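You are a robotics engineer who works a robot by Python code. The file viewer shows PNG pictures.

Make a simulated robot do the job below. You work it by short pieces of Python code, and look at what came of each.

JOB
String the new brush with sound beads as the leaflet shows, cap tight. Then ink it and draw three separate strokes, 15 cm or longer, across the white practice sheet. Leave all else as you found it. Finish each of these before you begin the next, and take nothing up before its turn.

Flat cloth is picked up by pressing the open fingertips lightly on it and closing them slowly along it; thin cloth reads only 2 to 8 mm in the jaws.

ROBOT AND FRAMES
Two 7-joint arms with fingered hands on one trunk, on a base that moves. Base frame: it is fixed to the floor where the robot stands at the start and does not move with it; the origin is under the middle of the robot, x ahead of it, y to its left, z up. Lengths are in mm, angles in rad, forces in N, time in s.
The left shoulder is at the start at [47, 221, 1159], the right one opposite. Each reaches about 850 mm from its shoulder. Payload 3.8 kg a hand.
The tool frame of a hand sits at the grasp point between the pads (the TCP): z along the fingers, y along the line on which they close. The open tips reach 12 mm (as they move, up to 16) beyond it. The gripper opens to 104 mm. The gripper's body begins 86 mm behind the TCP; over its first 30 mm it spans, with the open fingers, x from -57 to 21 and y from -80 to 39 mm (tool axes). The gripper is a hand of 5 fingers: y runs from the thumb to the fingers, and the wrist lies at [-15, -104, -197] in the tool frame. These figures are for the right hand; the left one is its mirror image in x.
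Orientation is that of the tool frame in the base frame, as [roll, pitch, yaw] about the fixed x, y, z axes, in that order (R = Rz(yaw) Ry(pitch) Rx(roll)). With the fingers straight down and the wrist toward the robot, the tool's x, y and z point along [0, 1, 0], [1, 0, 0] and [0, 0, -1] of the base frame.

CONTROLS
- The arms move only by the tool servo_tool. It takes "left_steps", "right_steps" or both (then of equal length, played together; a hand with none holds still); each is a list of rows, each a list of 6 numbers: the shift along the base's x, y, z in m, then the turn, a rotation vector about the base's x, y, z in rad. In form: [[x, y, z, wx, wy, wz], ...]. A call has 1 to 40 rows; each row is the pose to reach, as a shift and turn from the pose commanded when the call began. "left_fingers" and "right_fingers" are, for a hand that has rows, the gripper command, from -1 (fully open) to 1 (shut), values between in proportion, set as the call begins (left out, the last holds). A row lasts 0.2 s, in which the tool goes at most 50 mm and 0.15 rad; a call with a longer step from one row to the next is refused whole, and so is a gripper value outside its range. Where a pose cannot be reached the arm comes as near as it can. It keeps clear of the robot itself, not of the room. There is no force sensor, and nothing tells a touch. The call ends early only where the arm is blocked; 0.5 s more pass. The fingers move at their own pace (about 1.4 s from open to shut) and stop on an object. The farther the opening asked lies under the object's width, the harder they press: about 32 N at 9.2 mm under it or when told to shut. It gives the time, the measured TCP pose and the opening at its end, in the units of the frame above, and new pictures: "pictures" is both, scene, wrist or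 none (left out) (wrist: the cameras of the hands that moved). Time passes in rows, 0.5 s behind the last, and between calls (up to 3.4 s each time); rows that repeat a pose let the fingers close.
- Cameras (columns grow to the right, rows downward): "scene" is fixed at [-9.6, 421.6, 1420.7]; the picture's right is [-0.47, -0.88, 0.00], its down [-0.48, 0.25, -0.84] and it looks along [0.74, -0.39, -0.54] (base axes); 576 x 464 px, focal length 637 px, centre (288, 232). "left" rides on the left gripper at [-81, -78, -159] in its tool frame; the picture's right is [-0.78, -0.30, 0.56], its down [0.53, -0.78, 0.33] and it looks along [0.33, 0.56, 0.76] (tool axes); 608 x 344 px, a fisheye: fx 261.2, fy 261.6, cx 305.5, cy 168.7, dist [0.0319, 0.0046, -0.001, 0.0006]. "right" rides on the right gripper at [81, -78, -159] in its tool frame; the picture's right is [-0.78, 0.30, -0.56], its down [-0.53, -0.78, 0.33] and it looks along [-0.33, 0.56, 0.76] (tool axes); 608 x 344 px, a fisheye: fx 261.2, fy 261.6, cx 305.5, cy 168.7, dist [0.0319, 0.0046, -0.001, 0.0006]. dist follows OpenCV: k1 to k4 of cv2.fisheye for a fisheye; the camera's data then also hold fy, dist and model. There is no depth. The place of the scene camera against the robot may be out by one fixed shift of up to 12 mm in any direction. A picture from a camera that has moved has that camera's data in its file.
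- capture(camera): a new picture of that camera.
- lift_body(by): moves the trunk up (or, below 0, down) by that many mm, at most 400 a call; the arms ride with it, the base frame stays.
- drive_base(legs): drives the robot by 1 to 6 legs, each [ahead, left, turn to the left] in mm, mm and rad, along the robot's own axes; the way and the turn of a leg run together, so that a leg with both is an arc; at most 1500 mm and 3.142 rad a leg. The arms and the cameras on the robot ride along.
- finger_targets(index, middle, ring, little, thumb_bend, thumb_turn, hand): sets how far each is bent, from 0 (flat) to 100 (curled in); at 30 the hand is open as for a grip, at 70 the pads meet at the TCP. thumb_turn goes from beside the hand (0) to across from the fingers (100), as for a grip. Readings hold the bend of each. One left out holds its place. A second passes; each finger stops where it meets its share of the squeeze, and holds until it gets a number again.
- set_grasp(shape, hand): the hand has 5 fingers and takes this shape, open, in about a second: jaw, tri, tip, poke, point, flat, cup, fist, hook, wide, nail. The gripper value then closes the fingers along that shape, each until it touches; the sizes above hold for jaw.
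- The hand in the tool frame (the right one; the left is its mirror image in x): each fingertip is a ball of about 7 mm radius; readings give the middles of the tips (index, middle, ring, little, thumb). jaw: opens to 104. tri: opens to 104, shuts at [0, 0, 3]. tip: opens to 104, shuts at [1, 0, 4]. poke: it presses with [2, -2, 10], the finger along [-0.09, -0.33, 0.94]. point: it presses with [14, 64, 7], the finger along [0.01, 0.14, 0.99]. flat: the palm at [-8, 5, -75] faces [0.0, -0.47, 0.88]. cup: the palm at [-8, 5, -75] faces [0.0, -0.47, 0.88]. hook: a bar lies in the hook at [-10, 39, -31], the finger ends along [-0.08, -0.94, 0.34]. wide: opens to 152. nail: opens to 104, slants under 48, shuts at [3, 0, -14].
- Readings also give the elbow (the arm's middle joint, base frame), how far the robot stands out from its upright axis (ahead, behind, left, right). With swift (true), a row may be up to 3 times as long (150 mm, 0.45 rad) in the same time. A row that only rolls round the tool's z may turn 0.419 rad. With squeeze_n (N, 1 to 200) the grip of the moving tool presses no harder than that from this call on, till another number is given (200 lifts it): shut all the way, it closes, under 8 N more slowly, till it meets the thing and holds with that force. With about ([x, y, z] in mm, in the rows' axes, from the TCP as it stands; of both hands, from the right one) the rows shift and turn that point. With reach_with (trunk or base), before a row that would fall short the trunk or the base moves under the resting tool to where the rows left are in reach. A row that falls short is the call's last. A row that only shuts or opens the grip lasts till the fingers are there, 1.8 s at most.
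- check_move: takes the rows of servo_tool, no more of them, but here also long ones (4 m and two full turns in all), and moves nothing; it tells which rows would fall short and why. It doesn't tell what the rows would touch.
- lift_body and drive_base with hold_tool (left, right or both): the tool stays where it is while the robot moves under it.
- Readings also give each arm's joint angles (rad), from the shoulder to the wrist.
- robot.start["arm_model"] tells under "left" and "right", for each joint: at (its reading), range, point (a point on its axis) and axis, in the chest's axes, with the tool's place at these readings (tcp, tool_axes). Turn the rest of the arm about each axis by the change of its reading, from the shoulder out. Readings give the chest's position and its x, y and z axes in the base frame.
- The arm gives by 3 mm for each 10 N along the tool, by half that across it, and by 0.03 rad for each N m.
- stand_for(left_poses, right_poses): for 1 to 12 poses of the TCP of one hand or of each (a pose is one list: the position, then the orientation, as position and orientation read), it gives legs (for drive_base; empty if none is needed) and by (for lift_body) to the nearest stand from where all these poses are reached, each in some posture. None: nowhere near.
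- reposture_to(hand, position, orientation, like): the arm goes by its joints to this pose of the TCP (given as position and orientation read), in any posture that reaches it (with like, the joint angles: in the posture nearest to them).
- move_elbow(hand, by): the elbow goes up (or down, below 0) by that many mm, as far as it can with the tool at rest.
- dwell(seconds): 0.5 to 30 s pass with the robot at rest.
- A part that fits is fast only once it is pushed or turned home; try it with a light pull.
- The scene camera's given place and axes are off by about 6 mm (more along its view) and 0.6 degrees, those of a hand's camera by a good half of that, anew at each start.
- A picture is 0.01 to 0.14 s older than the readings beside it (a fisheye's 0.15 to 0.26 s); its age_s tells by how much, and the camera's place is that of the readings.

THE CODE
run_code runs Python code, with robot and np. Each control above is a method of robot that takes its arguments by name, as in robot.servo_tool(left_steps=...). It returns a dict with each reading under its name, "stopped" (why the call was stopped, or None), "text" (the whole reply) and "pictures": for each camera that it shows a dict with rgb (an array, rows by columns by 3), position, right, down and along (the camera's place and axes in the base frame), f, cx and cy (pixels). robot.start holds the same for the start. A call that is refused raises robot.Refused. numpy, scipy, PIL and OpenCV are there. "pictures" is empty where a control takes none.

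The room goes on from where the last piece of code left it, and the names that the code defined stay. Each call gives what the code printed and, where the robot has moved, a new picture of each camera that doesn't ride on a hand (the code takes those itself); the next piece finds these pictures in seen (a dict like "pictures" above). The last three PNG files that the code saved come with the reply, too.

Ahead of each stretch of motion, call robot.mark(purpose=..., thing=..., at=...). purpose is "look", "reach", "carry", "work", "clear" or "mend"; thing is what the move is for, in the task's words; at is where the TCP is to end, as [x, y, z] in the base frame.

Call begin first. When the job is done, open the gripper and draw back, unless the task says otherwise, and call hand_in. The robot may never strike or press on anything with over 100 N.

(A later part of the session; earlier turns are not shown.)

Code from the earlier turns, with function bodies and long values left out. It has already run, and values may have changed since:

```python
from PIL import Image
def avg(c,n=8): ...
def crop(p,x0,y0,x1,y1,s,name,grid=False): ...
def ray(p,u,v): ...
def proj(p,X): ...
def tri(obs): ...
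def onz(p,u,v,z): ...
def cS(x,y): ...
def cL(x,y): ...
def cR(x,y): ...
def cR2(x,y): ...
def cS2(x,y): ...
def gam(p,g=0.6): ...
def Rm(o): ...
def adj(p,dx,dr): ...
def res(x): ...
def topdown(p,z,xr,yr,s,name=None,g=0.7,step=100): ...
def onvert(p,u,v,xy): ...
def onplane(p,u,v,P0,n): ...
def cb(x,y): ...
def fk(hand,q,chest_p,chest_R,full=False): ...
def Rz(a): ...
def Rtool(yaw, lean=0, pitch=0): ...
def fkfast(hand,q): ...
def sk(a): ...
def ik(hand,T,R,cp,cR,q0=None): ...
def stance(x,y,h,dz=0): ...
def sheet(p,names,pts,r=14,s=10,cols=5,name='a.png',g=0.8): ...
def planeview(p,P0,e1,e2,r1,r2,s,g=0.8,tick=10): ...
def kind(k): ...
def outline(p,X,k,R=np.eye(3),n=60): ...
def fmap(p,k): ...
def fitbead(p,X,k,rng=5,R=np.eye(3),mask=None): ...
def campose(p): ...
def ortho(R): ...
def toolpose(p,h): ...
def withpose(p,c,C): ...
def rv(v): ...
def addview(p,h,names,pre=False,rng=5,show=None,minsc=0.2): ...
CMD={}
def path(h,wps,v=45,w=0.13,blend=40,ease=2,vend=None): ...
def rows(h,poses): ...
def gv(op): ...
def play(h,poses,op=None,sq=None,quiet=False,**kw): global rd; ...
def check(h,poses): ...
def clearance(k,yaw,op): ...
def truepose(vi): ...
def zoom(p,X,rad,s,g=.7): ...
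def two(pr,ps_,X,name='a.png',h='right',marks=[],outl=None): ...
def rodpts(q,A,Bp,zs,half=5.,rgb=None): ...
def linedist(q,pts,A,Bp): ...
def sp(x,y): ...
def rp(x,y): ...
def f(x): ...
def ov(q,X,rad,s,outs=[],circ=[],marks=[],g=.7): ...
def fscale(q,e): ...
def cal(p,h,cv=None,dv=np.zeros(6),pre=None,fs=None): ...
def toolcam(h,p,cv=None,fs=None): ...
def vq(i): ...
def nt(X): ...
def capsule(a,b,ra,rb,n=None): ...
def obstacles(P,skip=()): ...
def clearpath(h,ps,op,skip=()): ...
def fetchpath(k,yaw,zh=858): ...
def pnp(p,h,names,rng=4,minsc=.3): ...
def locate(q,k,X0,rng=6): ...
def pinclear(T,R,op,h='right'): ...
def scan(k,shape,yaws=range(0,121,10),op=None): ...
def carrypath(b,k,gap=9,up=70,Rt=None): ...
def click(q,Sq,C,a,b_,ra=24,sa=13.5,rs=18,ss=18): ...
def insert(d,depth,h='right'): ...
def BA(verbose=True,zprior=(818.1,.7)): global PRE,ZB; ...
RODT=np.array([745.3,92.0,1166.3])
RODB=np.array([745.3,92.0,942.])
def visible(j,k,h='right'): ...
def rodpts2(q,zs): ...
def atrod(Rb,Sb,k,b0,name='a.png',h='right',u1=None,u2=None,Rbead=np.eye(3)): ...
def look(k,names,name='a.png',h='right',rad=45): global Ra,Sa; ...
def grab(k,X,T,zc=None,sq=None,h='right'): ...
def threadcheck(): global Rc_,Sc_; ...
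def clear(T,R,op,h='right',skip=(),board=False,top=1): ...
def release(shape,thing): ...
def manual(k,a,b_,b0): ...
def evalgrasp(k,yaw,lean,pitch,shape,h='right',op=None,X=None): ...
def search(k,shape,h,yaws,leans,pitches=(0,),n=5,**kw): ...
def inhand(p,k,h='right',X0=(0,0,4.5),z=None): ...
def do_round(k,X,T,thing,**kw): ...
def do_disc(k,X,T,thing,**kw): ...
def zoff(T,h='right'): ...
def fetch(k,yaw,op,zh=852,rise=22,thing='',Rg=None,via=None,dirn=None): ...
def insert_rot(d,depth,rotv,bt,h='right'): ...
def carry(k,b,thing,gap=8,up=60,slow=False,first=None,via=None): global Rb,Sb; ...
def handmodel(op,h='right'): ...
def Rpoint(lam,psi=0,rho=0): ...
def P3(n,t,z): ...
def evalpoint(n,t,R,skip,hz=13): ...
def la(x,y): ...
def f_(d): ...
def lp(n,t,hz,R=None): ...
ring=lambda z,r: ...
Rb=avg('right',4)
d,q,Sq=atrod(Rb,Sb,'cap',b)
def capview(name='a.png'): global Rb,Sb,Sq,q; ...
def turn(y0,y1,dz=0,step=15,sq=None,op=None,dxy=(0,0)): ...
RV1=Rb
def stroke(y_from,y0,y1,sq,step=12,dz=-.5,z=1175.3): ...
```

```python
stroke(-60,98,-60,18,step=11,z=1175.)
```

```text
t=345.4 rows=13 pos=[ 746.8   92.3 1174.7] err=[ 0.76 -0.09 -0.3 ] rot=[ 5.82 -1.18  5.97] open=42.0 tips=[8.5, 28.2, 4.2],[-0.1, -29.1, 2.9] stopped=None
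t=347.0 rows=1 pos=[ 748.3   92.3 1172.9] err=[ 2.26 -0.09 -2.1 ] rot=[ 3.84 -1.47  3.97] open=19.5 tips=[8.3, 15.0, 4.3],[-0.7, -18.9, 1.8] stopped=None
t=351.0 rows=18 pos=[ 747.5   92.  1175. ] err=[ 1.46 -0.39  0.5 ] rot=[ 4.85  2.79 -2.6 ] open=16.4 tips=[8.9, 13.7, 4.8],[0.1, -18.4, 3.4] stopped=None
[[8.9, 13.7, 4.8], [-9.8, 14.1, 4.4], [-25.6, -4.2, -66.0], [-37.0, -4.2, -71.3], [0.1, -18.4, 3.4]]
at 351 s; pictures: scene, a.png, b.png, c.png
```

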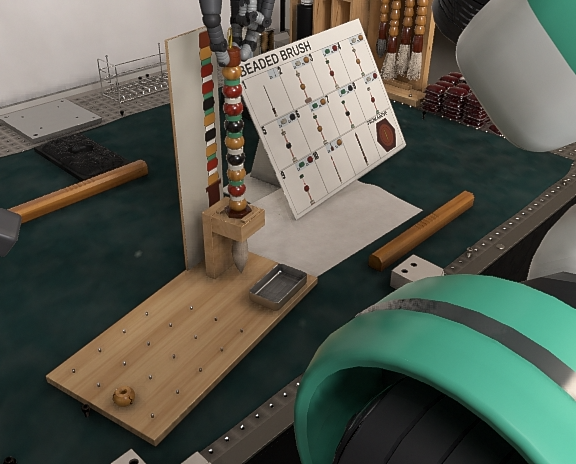

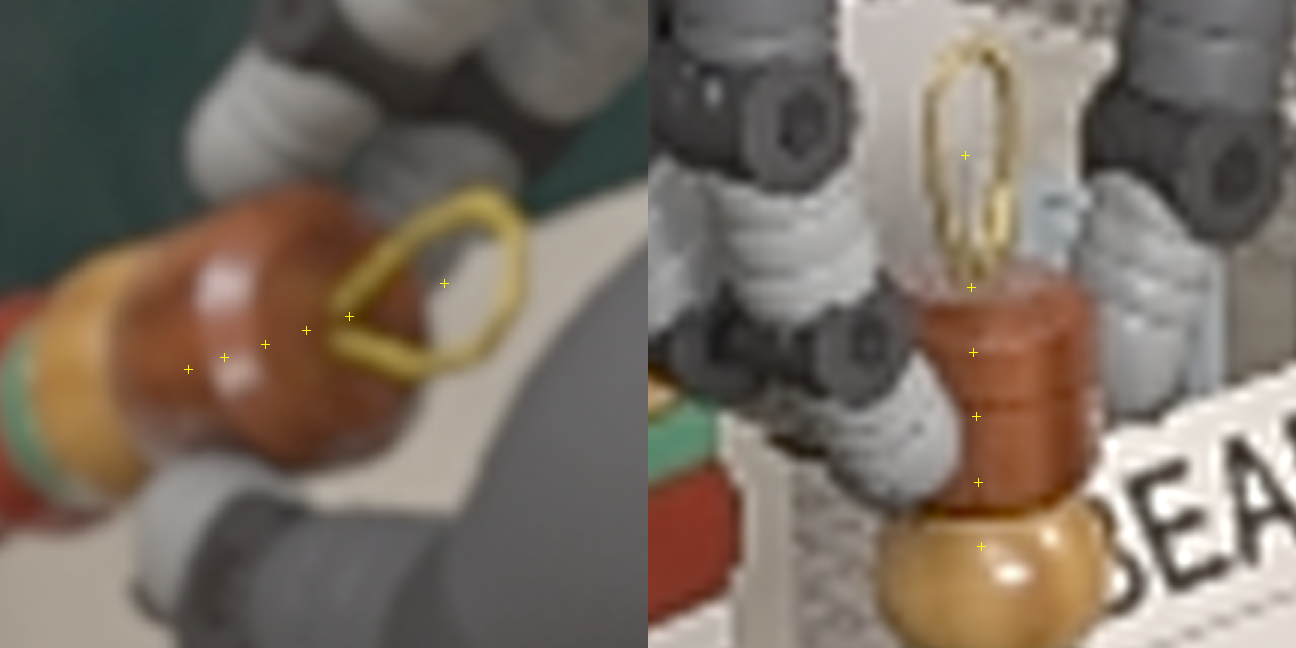

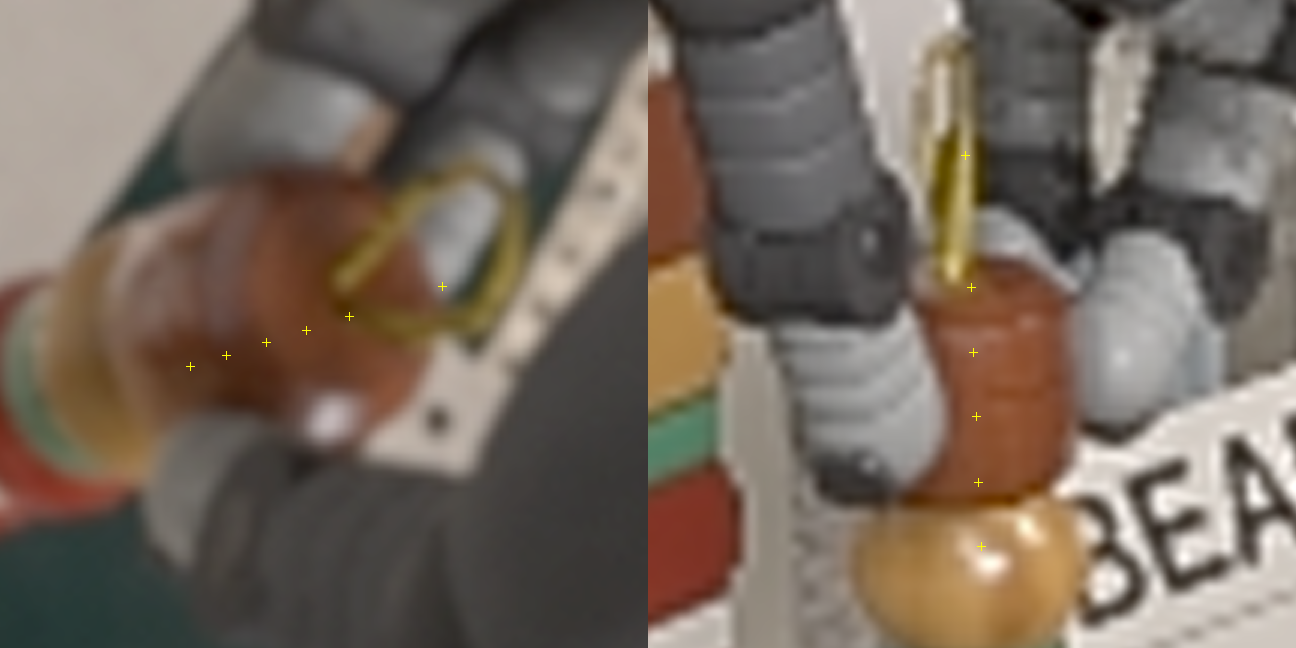

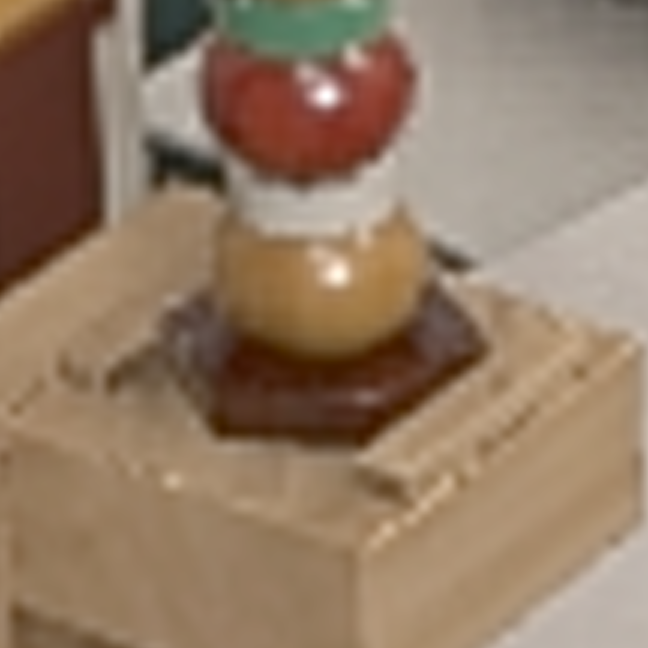

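```python
stroke(-60,98,-60,18,step=11,z=1175.)
```

```text
t=355.6 rows=13 pos=[ 746.8   92.9 1174.2] err=[ 0.76  0.51 -0.8 ] rot=[4.55 0.64 0.97] open=40.8 tips=[8.8, 28.4, 3.8],[0.0, -29.2, 3.0] stopped=None
t=357.0 rows=1 pos=[ 746.8   92.7 1174.5] err=[ 0.76  0.31 -0.5 ] rot=[ 1.3   2.2  -4.04] open=18.0 tips=[7.6, 13.3, 4.2],[0.4, -22.7, 2.8] stopped=None
t=361.0 rows=18 pos=[ 748.5   91.  1174.1] err=[ 2.46 -1.39 -0.4 ] rot=[ 4.85  2.79 -3.6 ] open=15.3 tips=[9.2, 13.0, 4.4],[-1.3, -19.5, 3.1] stopped=None
[[9.2, 13.0, 4.4], [-8.8, 13.8, 4.1], [-25.2, -4.6, -65.3], [-37.5, -4.7, -69.7], [-1.3, -19.5, 3.1]]
at 361 s; pictures: scene, a.png, b.png, c.png
```

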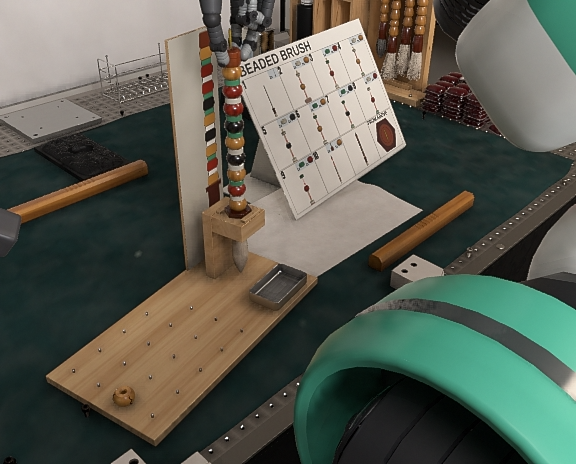

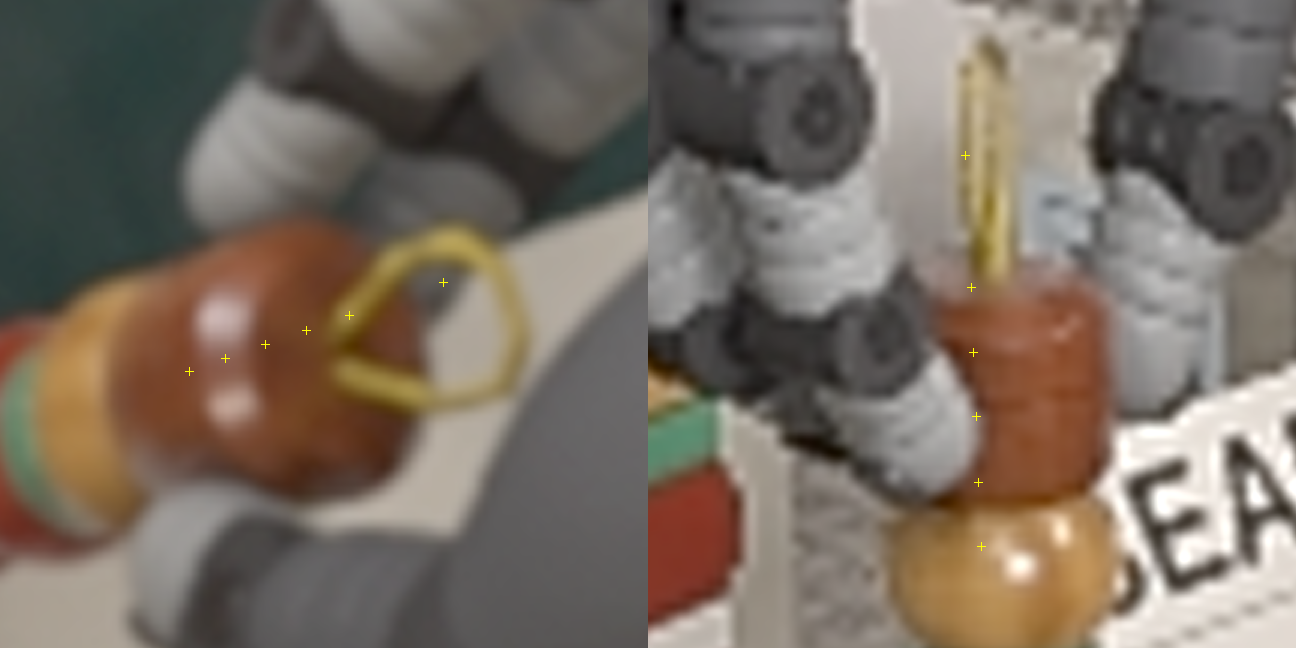

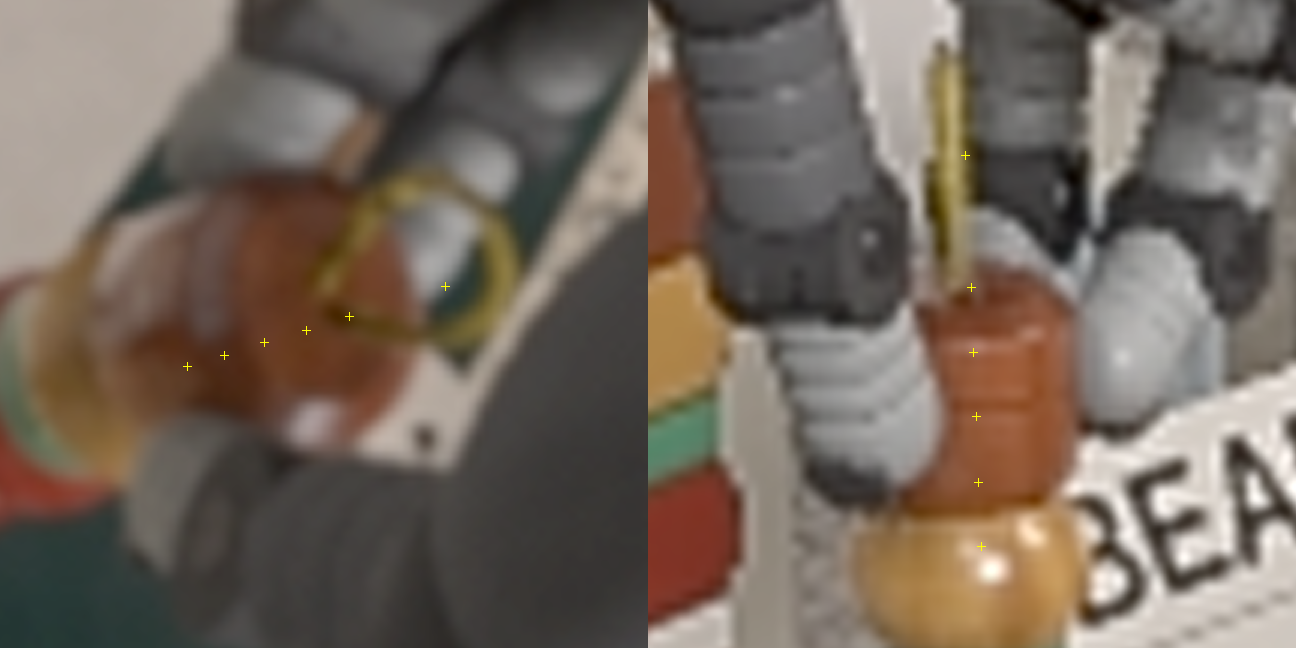

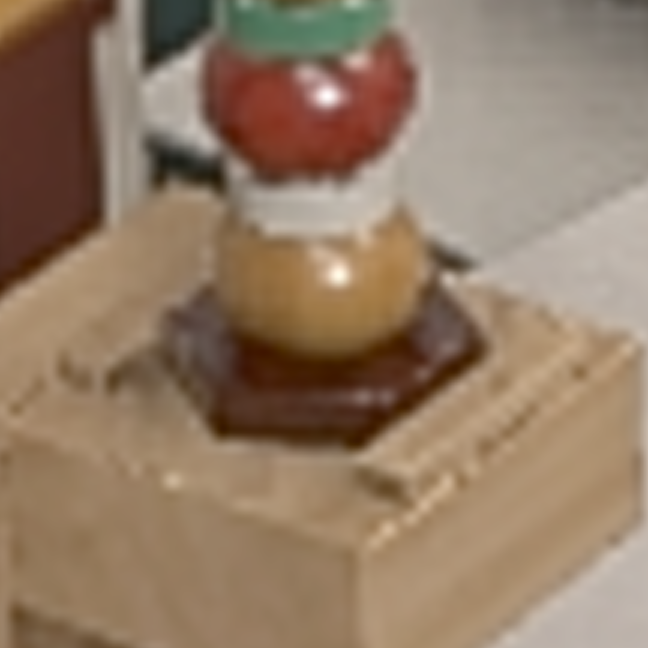

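```python
stroke(-60,98,-60,18,step=11,z=1174.8)
```

```text
t=365.8 rows=13 pos=[ 746.8   90.4 1175. ] err=[ 0.76 -1.99  0.2 ] rot=[-0.73  0.91 -1.03] open=42.6 tips=[8.0, 27.6, 3.8],[0.3, -29.4, 2.7] stopped=None
t=367.3 rows=1 pos=[ 747.1   91.3 1175. ] err=[ 1.06 -1.09  0.2 ] rot=[-2.84  1.63 -5.03] open=19.0 tips=[9.3, 15.6, 4.0],[0.0, -19.9, 3.2] stopped=None
t=372.0 rows=18 pos=[ 748.2   90.8 1174.7] err=[ 2.16 -1.59  0.4 ] rot=[-1.11  5.13 -3.6 ] open=18.0 tips=[9.5, 15.1, 4.0],[-0.4, -18.0, 3.2] stopped=None
[[9.5, 15.1, 4.0], [-9.1, 14.2, 4.6], [-24.3, -5.0, -66.0], [-36.8, -4.6, -70.6], [-0.4, -18.0, 3.2]]
at 372 s; pictures: scene, a.png, b.png, c.png
```

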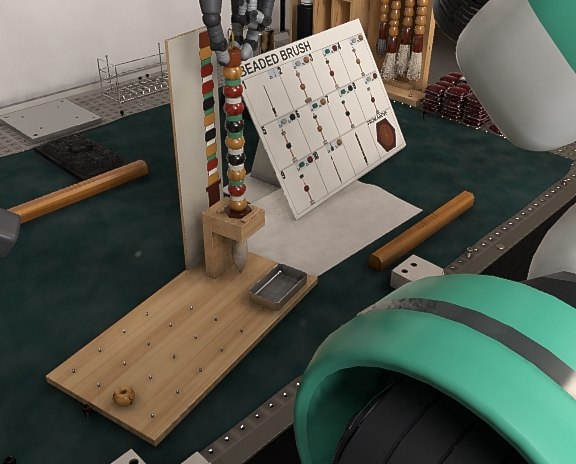

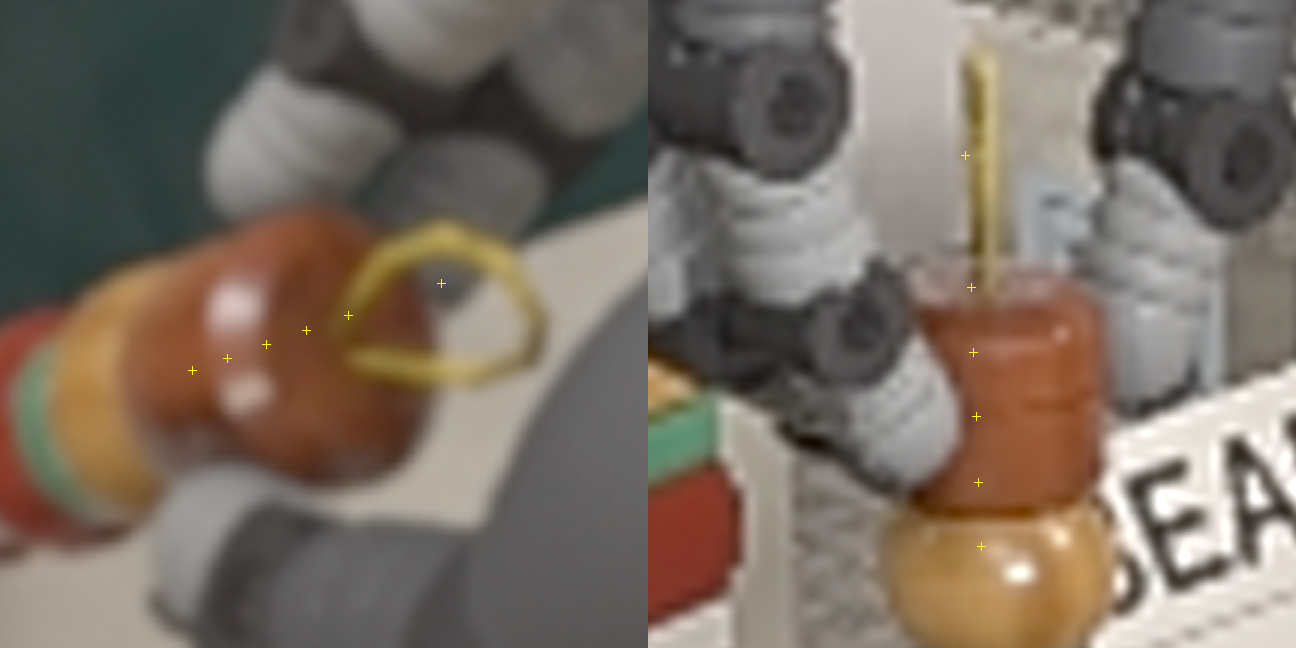

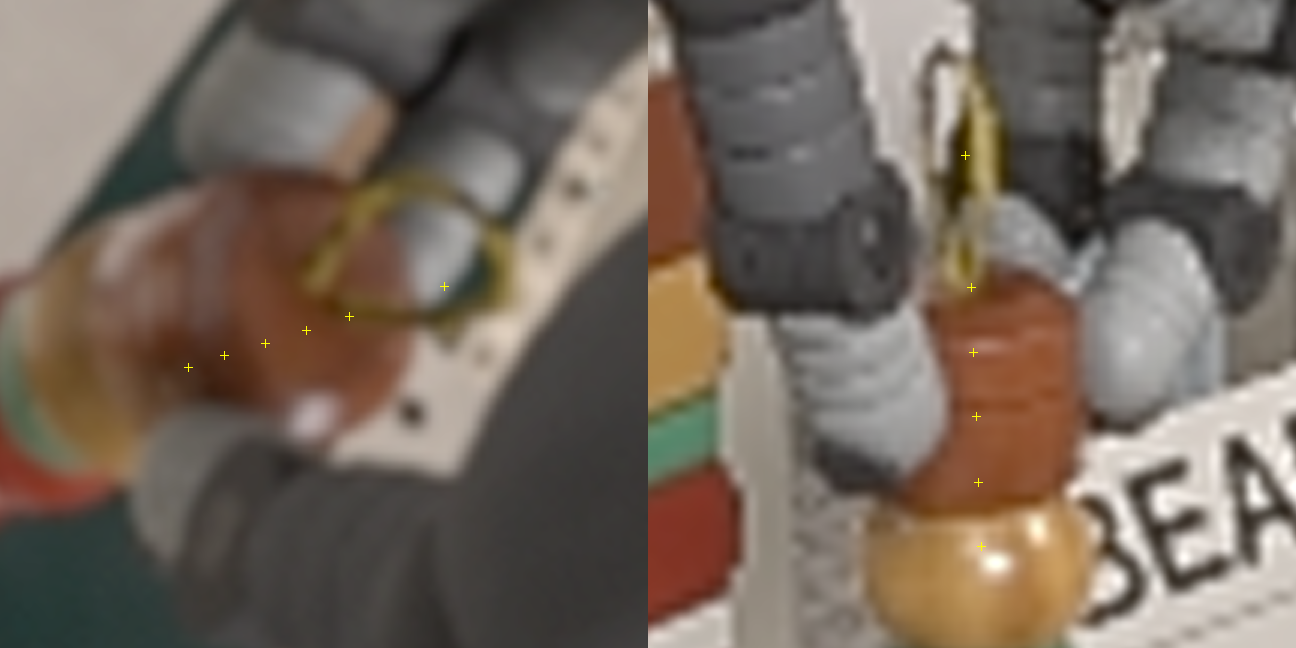

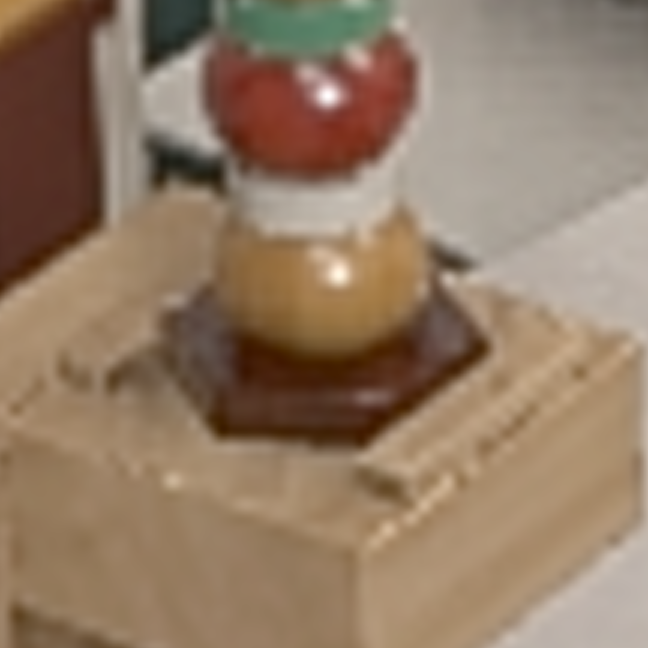

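```python
stroke(-60,98,-60,18,step=11,z=1174.3)
```

```text
t=376.6 rows=13 pos=[ 748.8   91.8 1174.2] err=[ 2.76 -0.59 -0.1 ] rot=[1.44 1.21 2.97] open=41.9 tips=[9.0, 27.8, 4.0],[0.1, -28.8, 3.3] stopped=None
t=378.4 rows=1 pos=[ 748.9   91.5 1173.9] err=[ 2.86 -0.89 -0.4 ] rot=[0.31 2.06 0.97] open=17.7 tips=[9.2, 15.8, 3.7],[0.2, -17.0, 3.1] stopped=None
t=383.3 rows=18 pos=[ 747.7   89.1 1174.1] err=[ 1.66 -3.29  0.3 ] rot=[ 0.12 -3.39  2.4 ] open=0.0 tips=[10.0, 5.7, 4.6],[1.9, 2.2, 1.1] stopped=None
[[10.0, 5.7, 4.6], [-8.9, -0.4, 1.7], [-25.6, -6.4, -64.7], [-36.1, -7.1, -70.2], [1.9, 2.2, 1.1]]
at 384 s; pictures: scene, a.png, b.png, c.png
```

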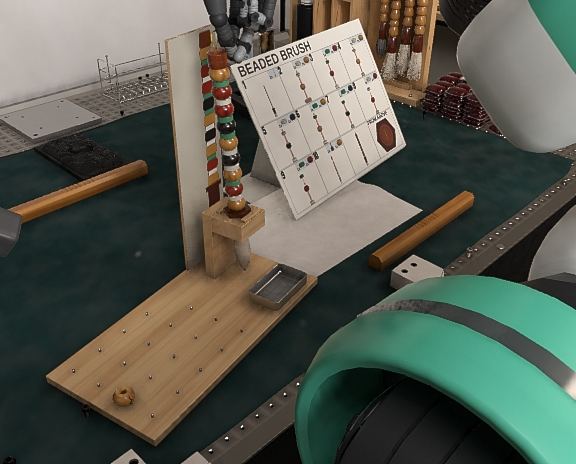

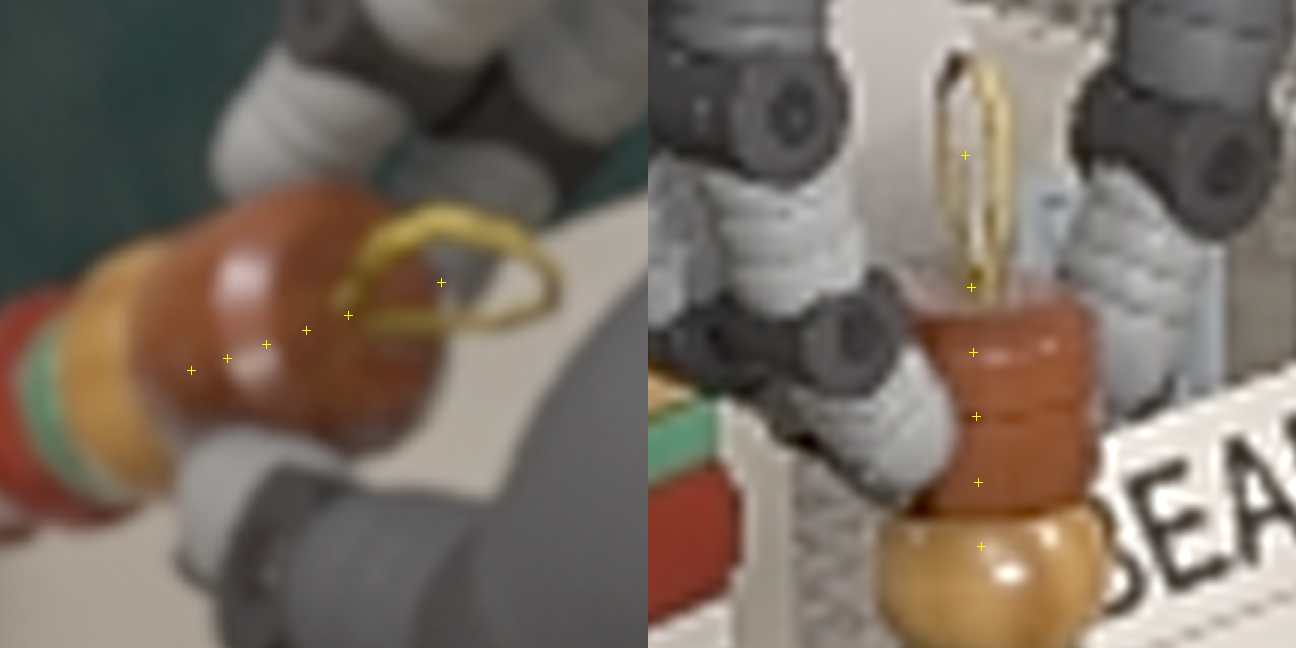

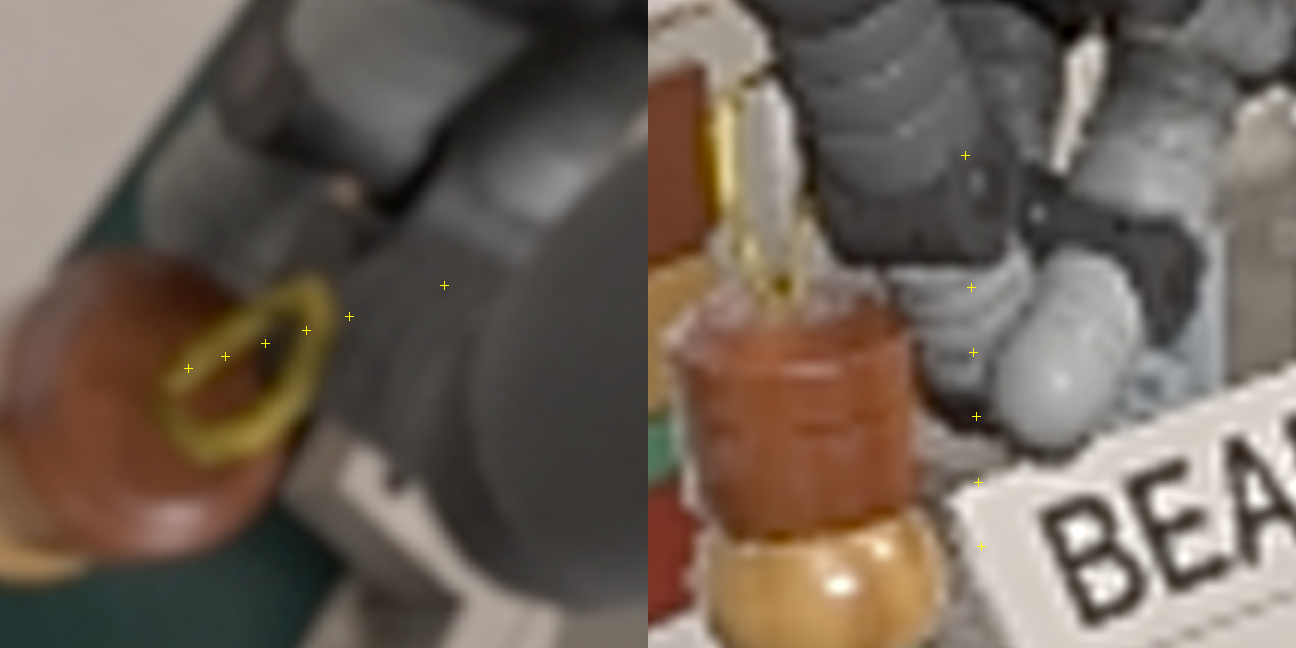

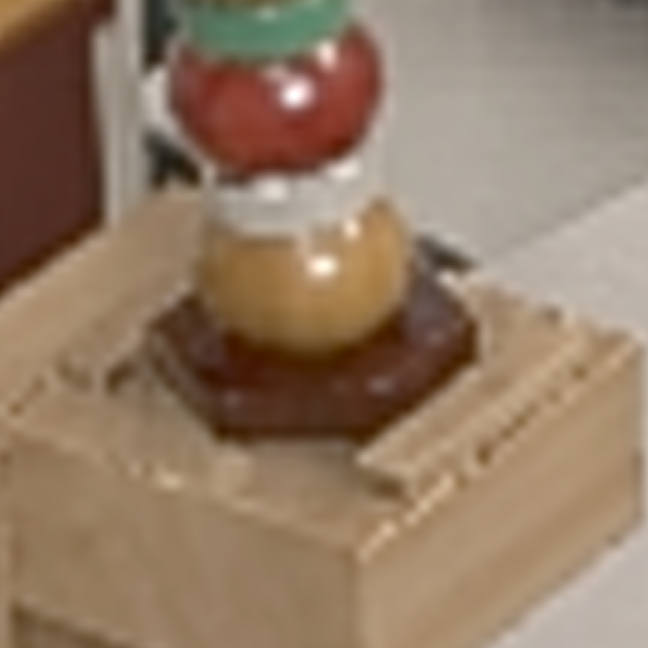

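```python
C=RODT+[0,0,10]
u1=proj(q,C)+(np.array([172,388])-324)/8.1; u2=proj(Sq,C)+(np.array([785,295])-[972,324])/12
Xl=tri([(q,*u1),(Sq,*u2)]); print(Xl)
Xl=np.array(Xl[0] if isinstance(Xl,tuple) else Xl)
T,R_=toolpose(Rb,'right'); print('in tool',R_.T@(Xl-T), 'nt',nt(Xl))
Image.fromarray(np.clip(Rb['rgb'],0,255).astype(np.uint8)).resize((1216,688),Image.BICUBIC).save('a.png')
Image.fromarray(ov(Sq,np.r_[RODT[:2],1010],150,3.3)).save('b.png')
```

```text
(array([ 750.07,  111.37, 1180.77]), [array([-0.1,  0. ]), array([ 0., -0.])])
in tool [ 12.88 -16.95  -8.  ] nt [  13.1   15.  1180.8]
at 384 s; pictures: a.png, b.png
```

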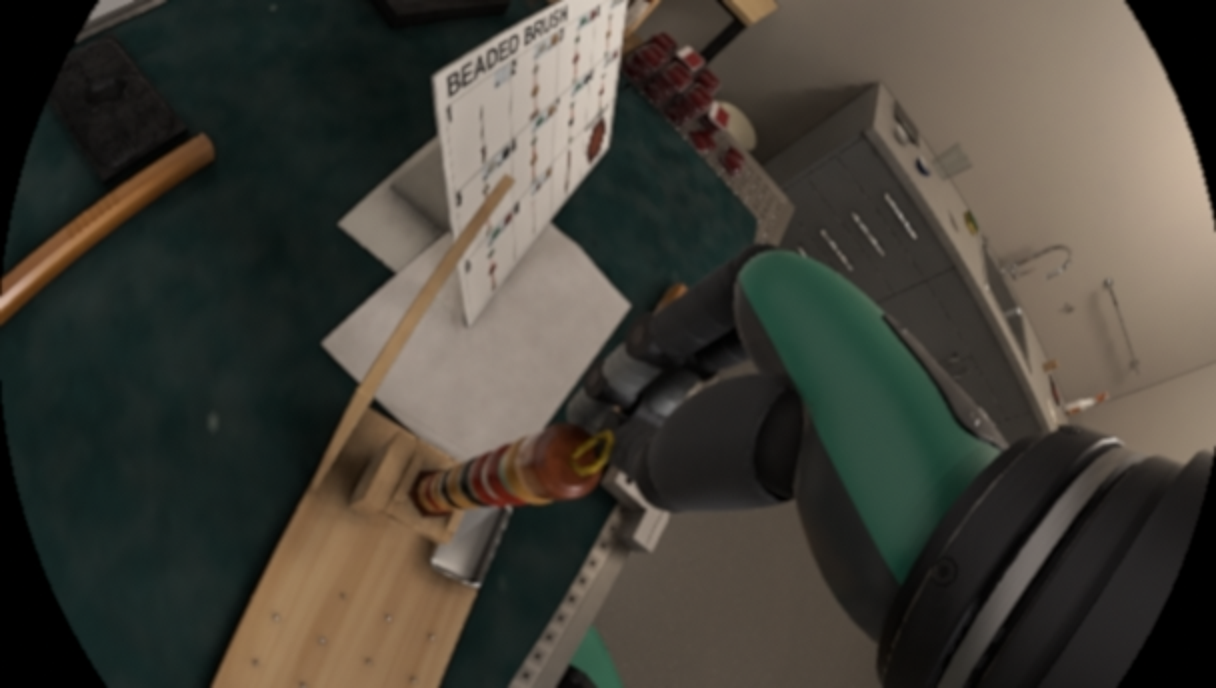

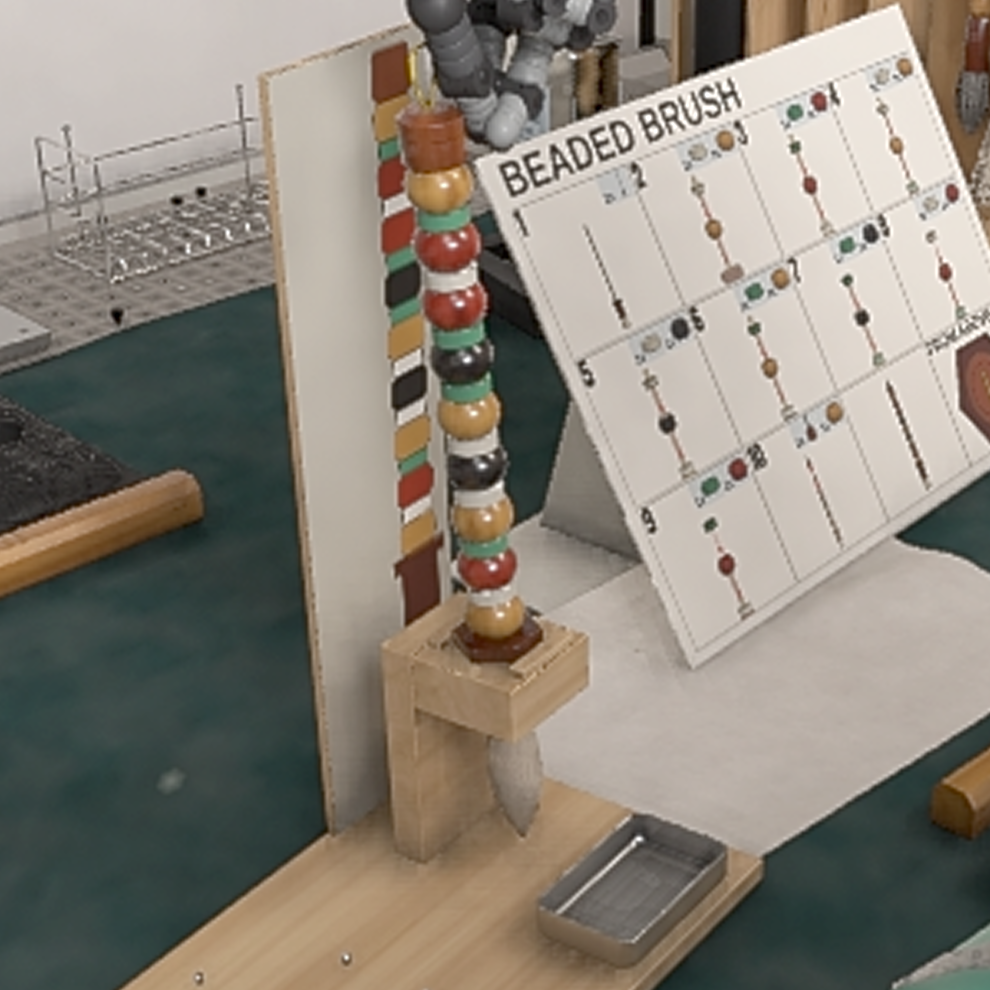

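```python
S2=avg('scene',16); R2=avg('right',16); L2=avg('left',8)
def cropg(p,x0,y0,x1,y1,s,g=.5):
    a=np.clip(p['rgb'][y0:y1,x0:x1],0,255)/255.; a=(a**g*255).astype(np.uint8)
    return np.array(Image.fromarray(a).resize((int((x1-x0)*s),int((y1-y0)*s)),Image.BICUBIC))
Image.fromarray(cropg(S2,10,100,170,210,7.5)).save('a.png')
Image.fromarray(np.vstack([cropg(RV1,50,0,350,90,4.2),cropg(R2,0,0,300,110,4.2)])).save('b.png')
Image.fromarray(cropg(L2,0,0,608,344,2,.7)).save('c.png')
```

```text
at 384 s; pictures: a.png, b.png, c.png
```

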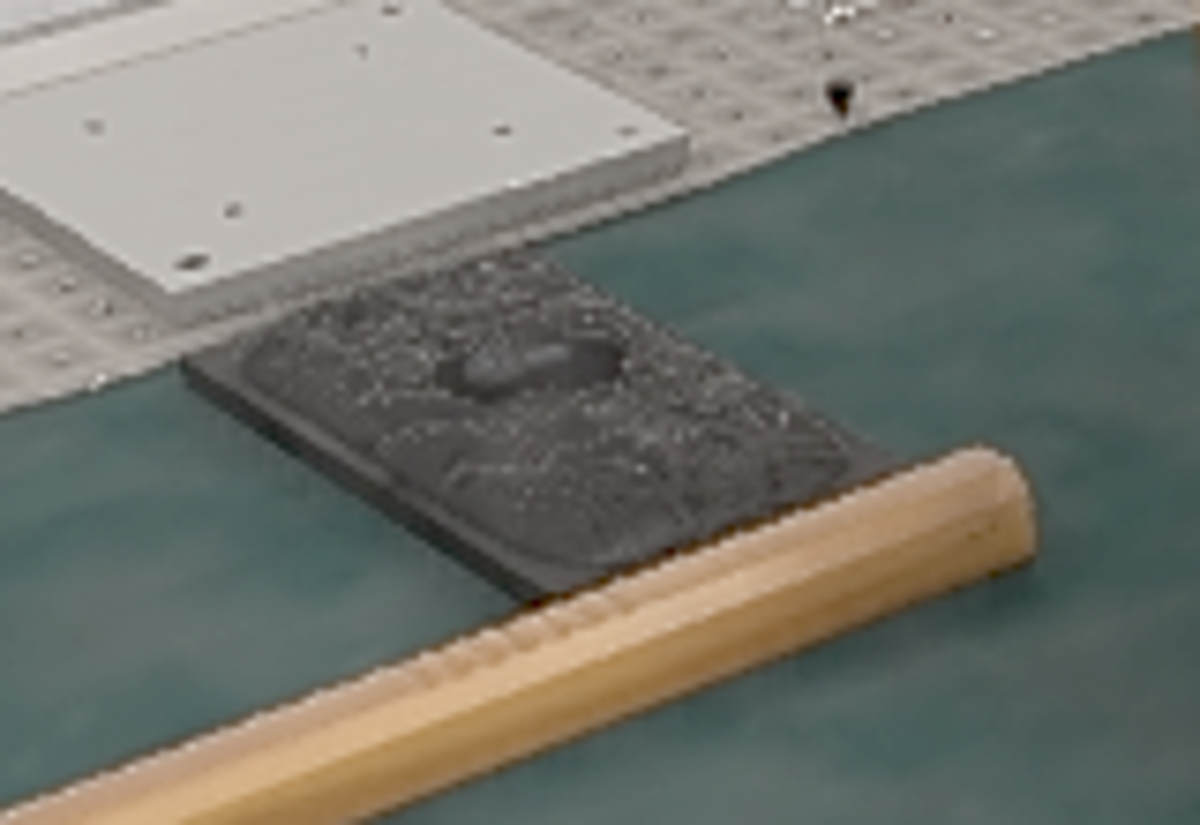

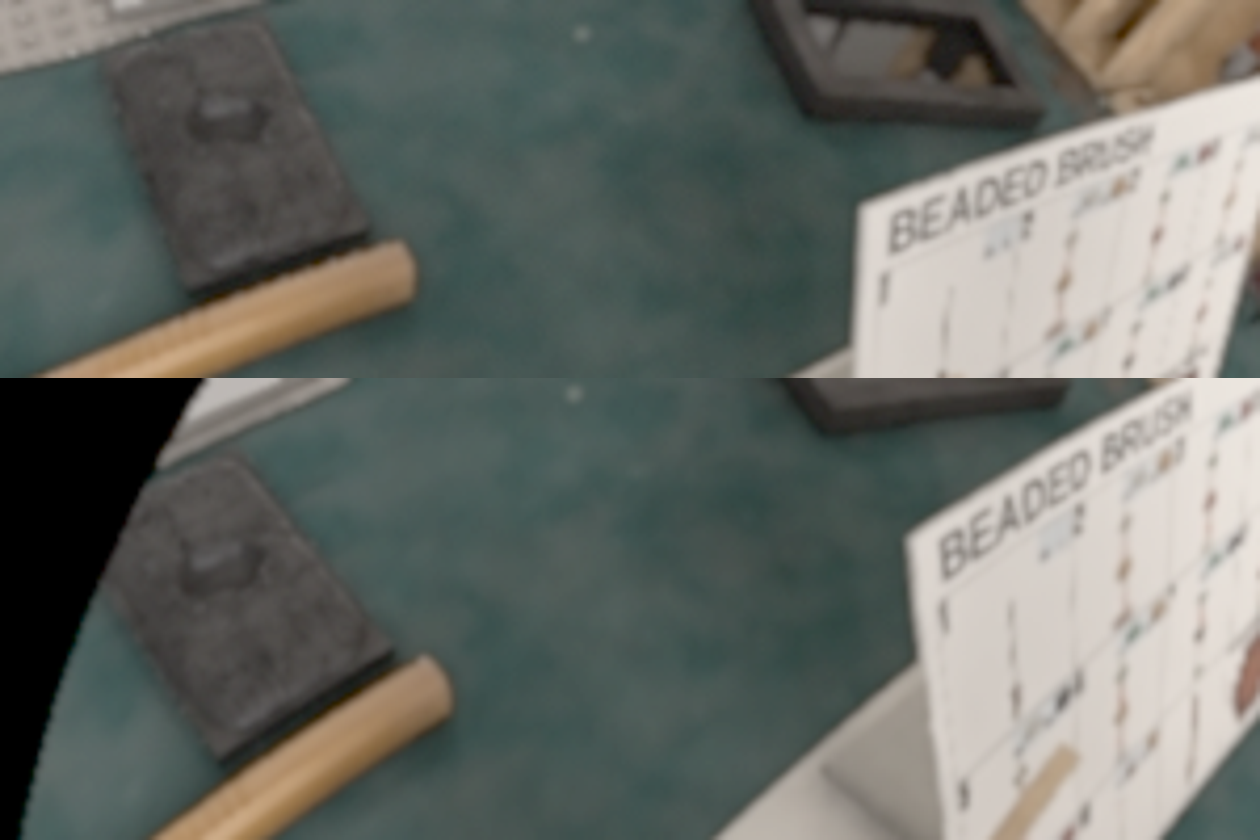

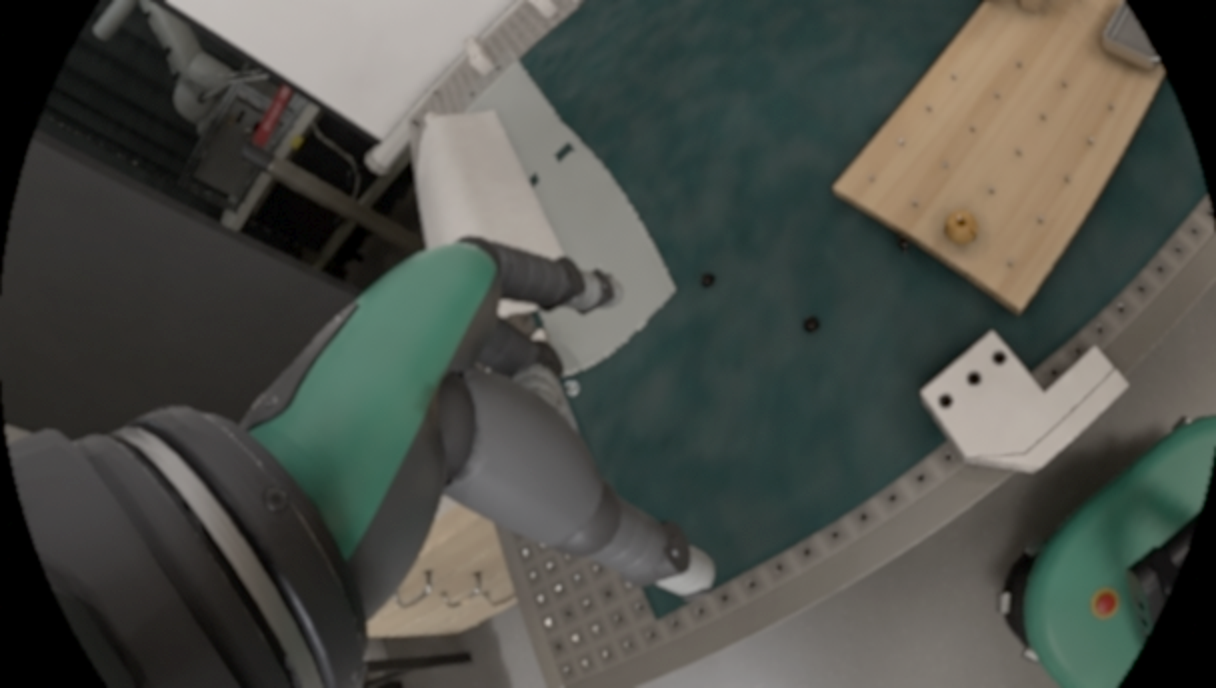

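```python
qa=cal(RV1,'right'); qb=cal(R2,'right'); Sq2=cal(S2,'scene')
A=lambda u,v:(50+u/4.2-.38,v/4.2-.38); B=lambda u,v:(u/4.2-.38,(v-378)/4.2-.38)
print('bottom NL',onz(qa,*A(812,118),805),onz(qb,*B(828,435),805))
print('bottom NR',onz(qa,*A(1040,128),805),onz(qb,*B(1062,405),805))
for z in(835,845): print(z,'top NL',onz(qa,*A(818,92),z),onz(qb,*B(828,403),z),'NR',onz(qa,*A(1045,100),z),'pool',[onz(qa,*A(*u),z).round() for u in[(800,12),(830,62),(1005,85),(965,22)]])
Image.fromarray(cropg(S2,205,60,285,150,11,.45)).save('a.png')
Image.fromarray(cropg(RV1,215,0,315,45,12,.5)).save('b.png')
```

```text
bottom NL [1336.54 -221.1   805.  ] [1343.95 -206.27  805.  ]
bottom NR [1356.62 -459.08  805.  ] [1364.48 -437.32  805.  ]
835 top NL [1333.38 -211.57  835.  ] [1345.61 -197.45  835.  ] NR [1361.32 -446.08  835.  ] pool [array([1430., -226.,  835.]), array([1371., -234.,  835.]), array([1373., -406.,  835.]), array([1454., -398.,  835.])]
845 top NL [1321.84 -203.29  845.  ] [1334.19 -189.49  845.  ] NR [1349.23 -433.12  845.  ] pool [array([1417., -217.,  845.]), array([1358., -225.,  845.]), array([1360., -394.,  845.]), array([1440., -386.,  845.])]
at 384 s; pictures: a.png, b.png
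```

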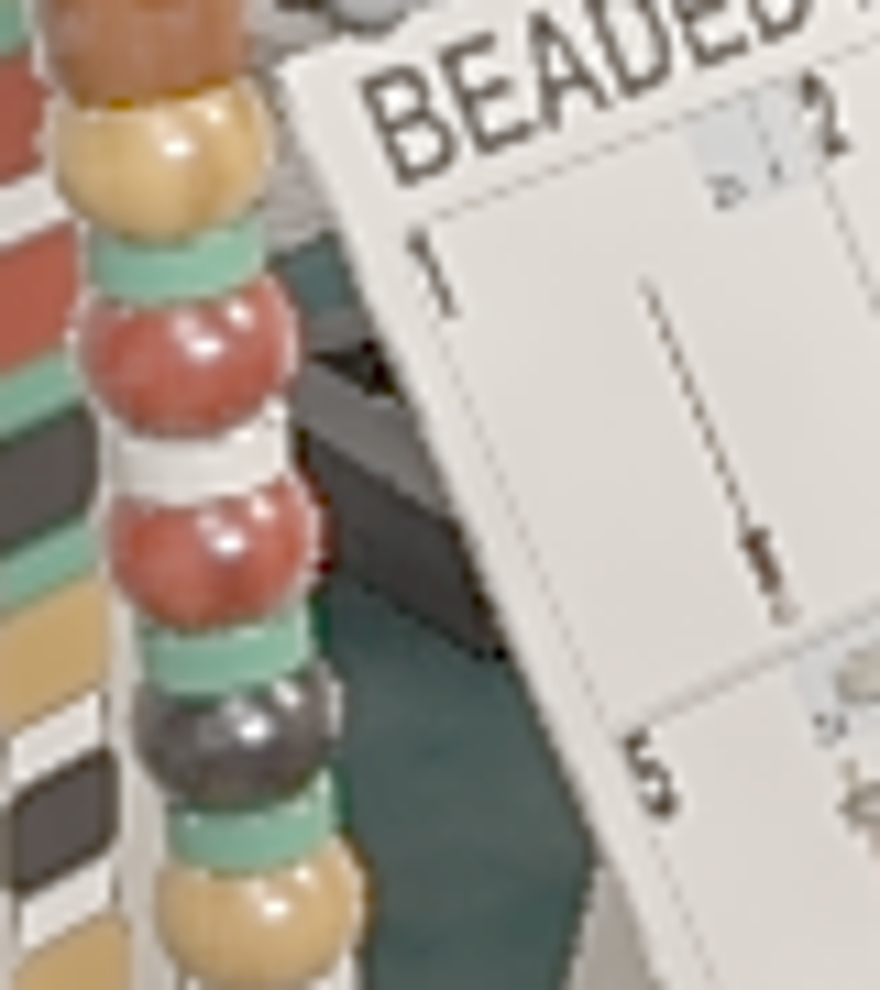

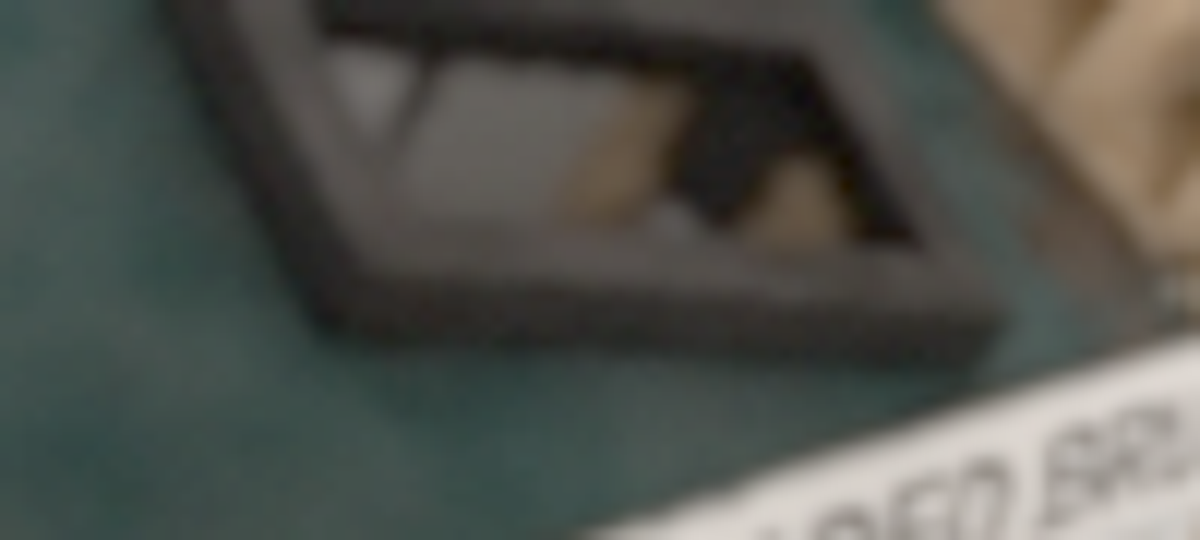

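```python
topdown(qa,805,(500,1900),(-1200,300),.75,'a.png',g=.6); topdown(qb,805,(500,1900),(-1200,300),.75,'b.png',g=.6); topdown(Sq2,805,(500,1900),(-1200,300),.75,'c.png',g=.6)
print(robot.start['text'][:3000])
```

```text
clock: 0.0
left_position: [451.1, 391.0, 1050.9]
left_orientation: [-3.141, 0.0, 1.571]
left_opening: 103.7
left_shape: jaw
left_bend: [30.0, 30.0, 30.0, 30.0, 30.0, 97.0]
left_fingertips: [[-6.3, 57.6, 3.3], [11.5, 58.9, 4.3], [28.6, 60.0, -0.3], [42.7, 57.4, -18.9], [0.0, -58.2, 2.2]]
left_joint angles: [0.466, 0.887, 0.323, 2.096, 0.967, -1.829, 0.223]
left_elbow: [132.2, 454.7, 1000.8]
right_position: [486.8, -105.3, 990.7]
right_orientation: [-3.141, -0.001, 1.572]
right_opening: 103.7
right_shape: jaw
right_bend: [30.0, 30.0, 30.0, 30.0, 30.0, 97.0]
right_fingertips: [[5.9, 58.6, 3.7], [-11.3, 59.1, 4.1], [-27.9, 58.6, 0.1], [-43.3, 57.5, -19.0], [-0.4, -58.9, 2.6]]
right_joint angles: [0.698, 0.136, -0.384, 2.135, 0.108, -2.009, 0.442]
right_elbow: [226.8, -248.1, 930.0]
trunk travel left (down, up): [-236.0, 220.0]
robot x, y, heading: [1.0, -4.0, -0.001]
stands out: [564.0, 316.0, 527.0, 313.0]
chest position: [7.9, 0.8, 1164.0]
chest axes: [[0.9918, 0.0, -0.1279], [0.0, 1.0, -0.0001], [0.1279, 0.0001, 0.9918]]
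at 384 s; pictures: a.png, b.png, c.png
```

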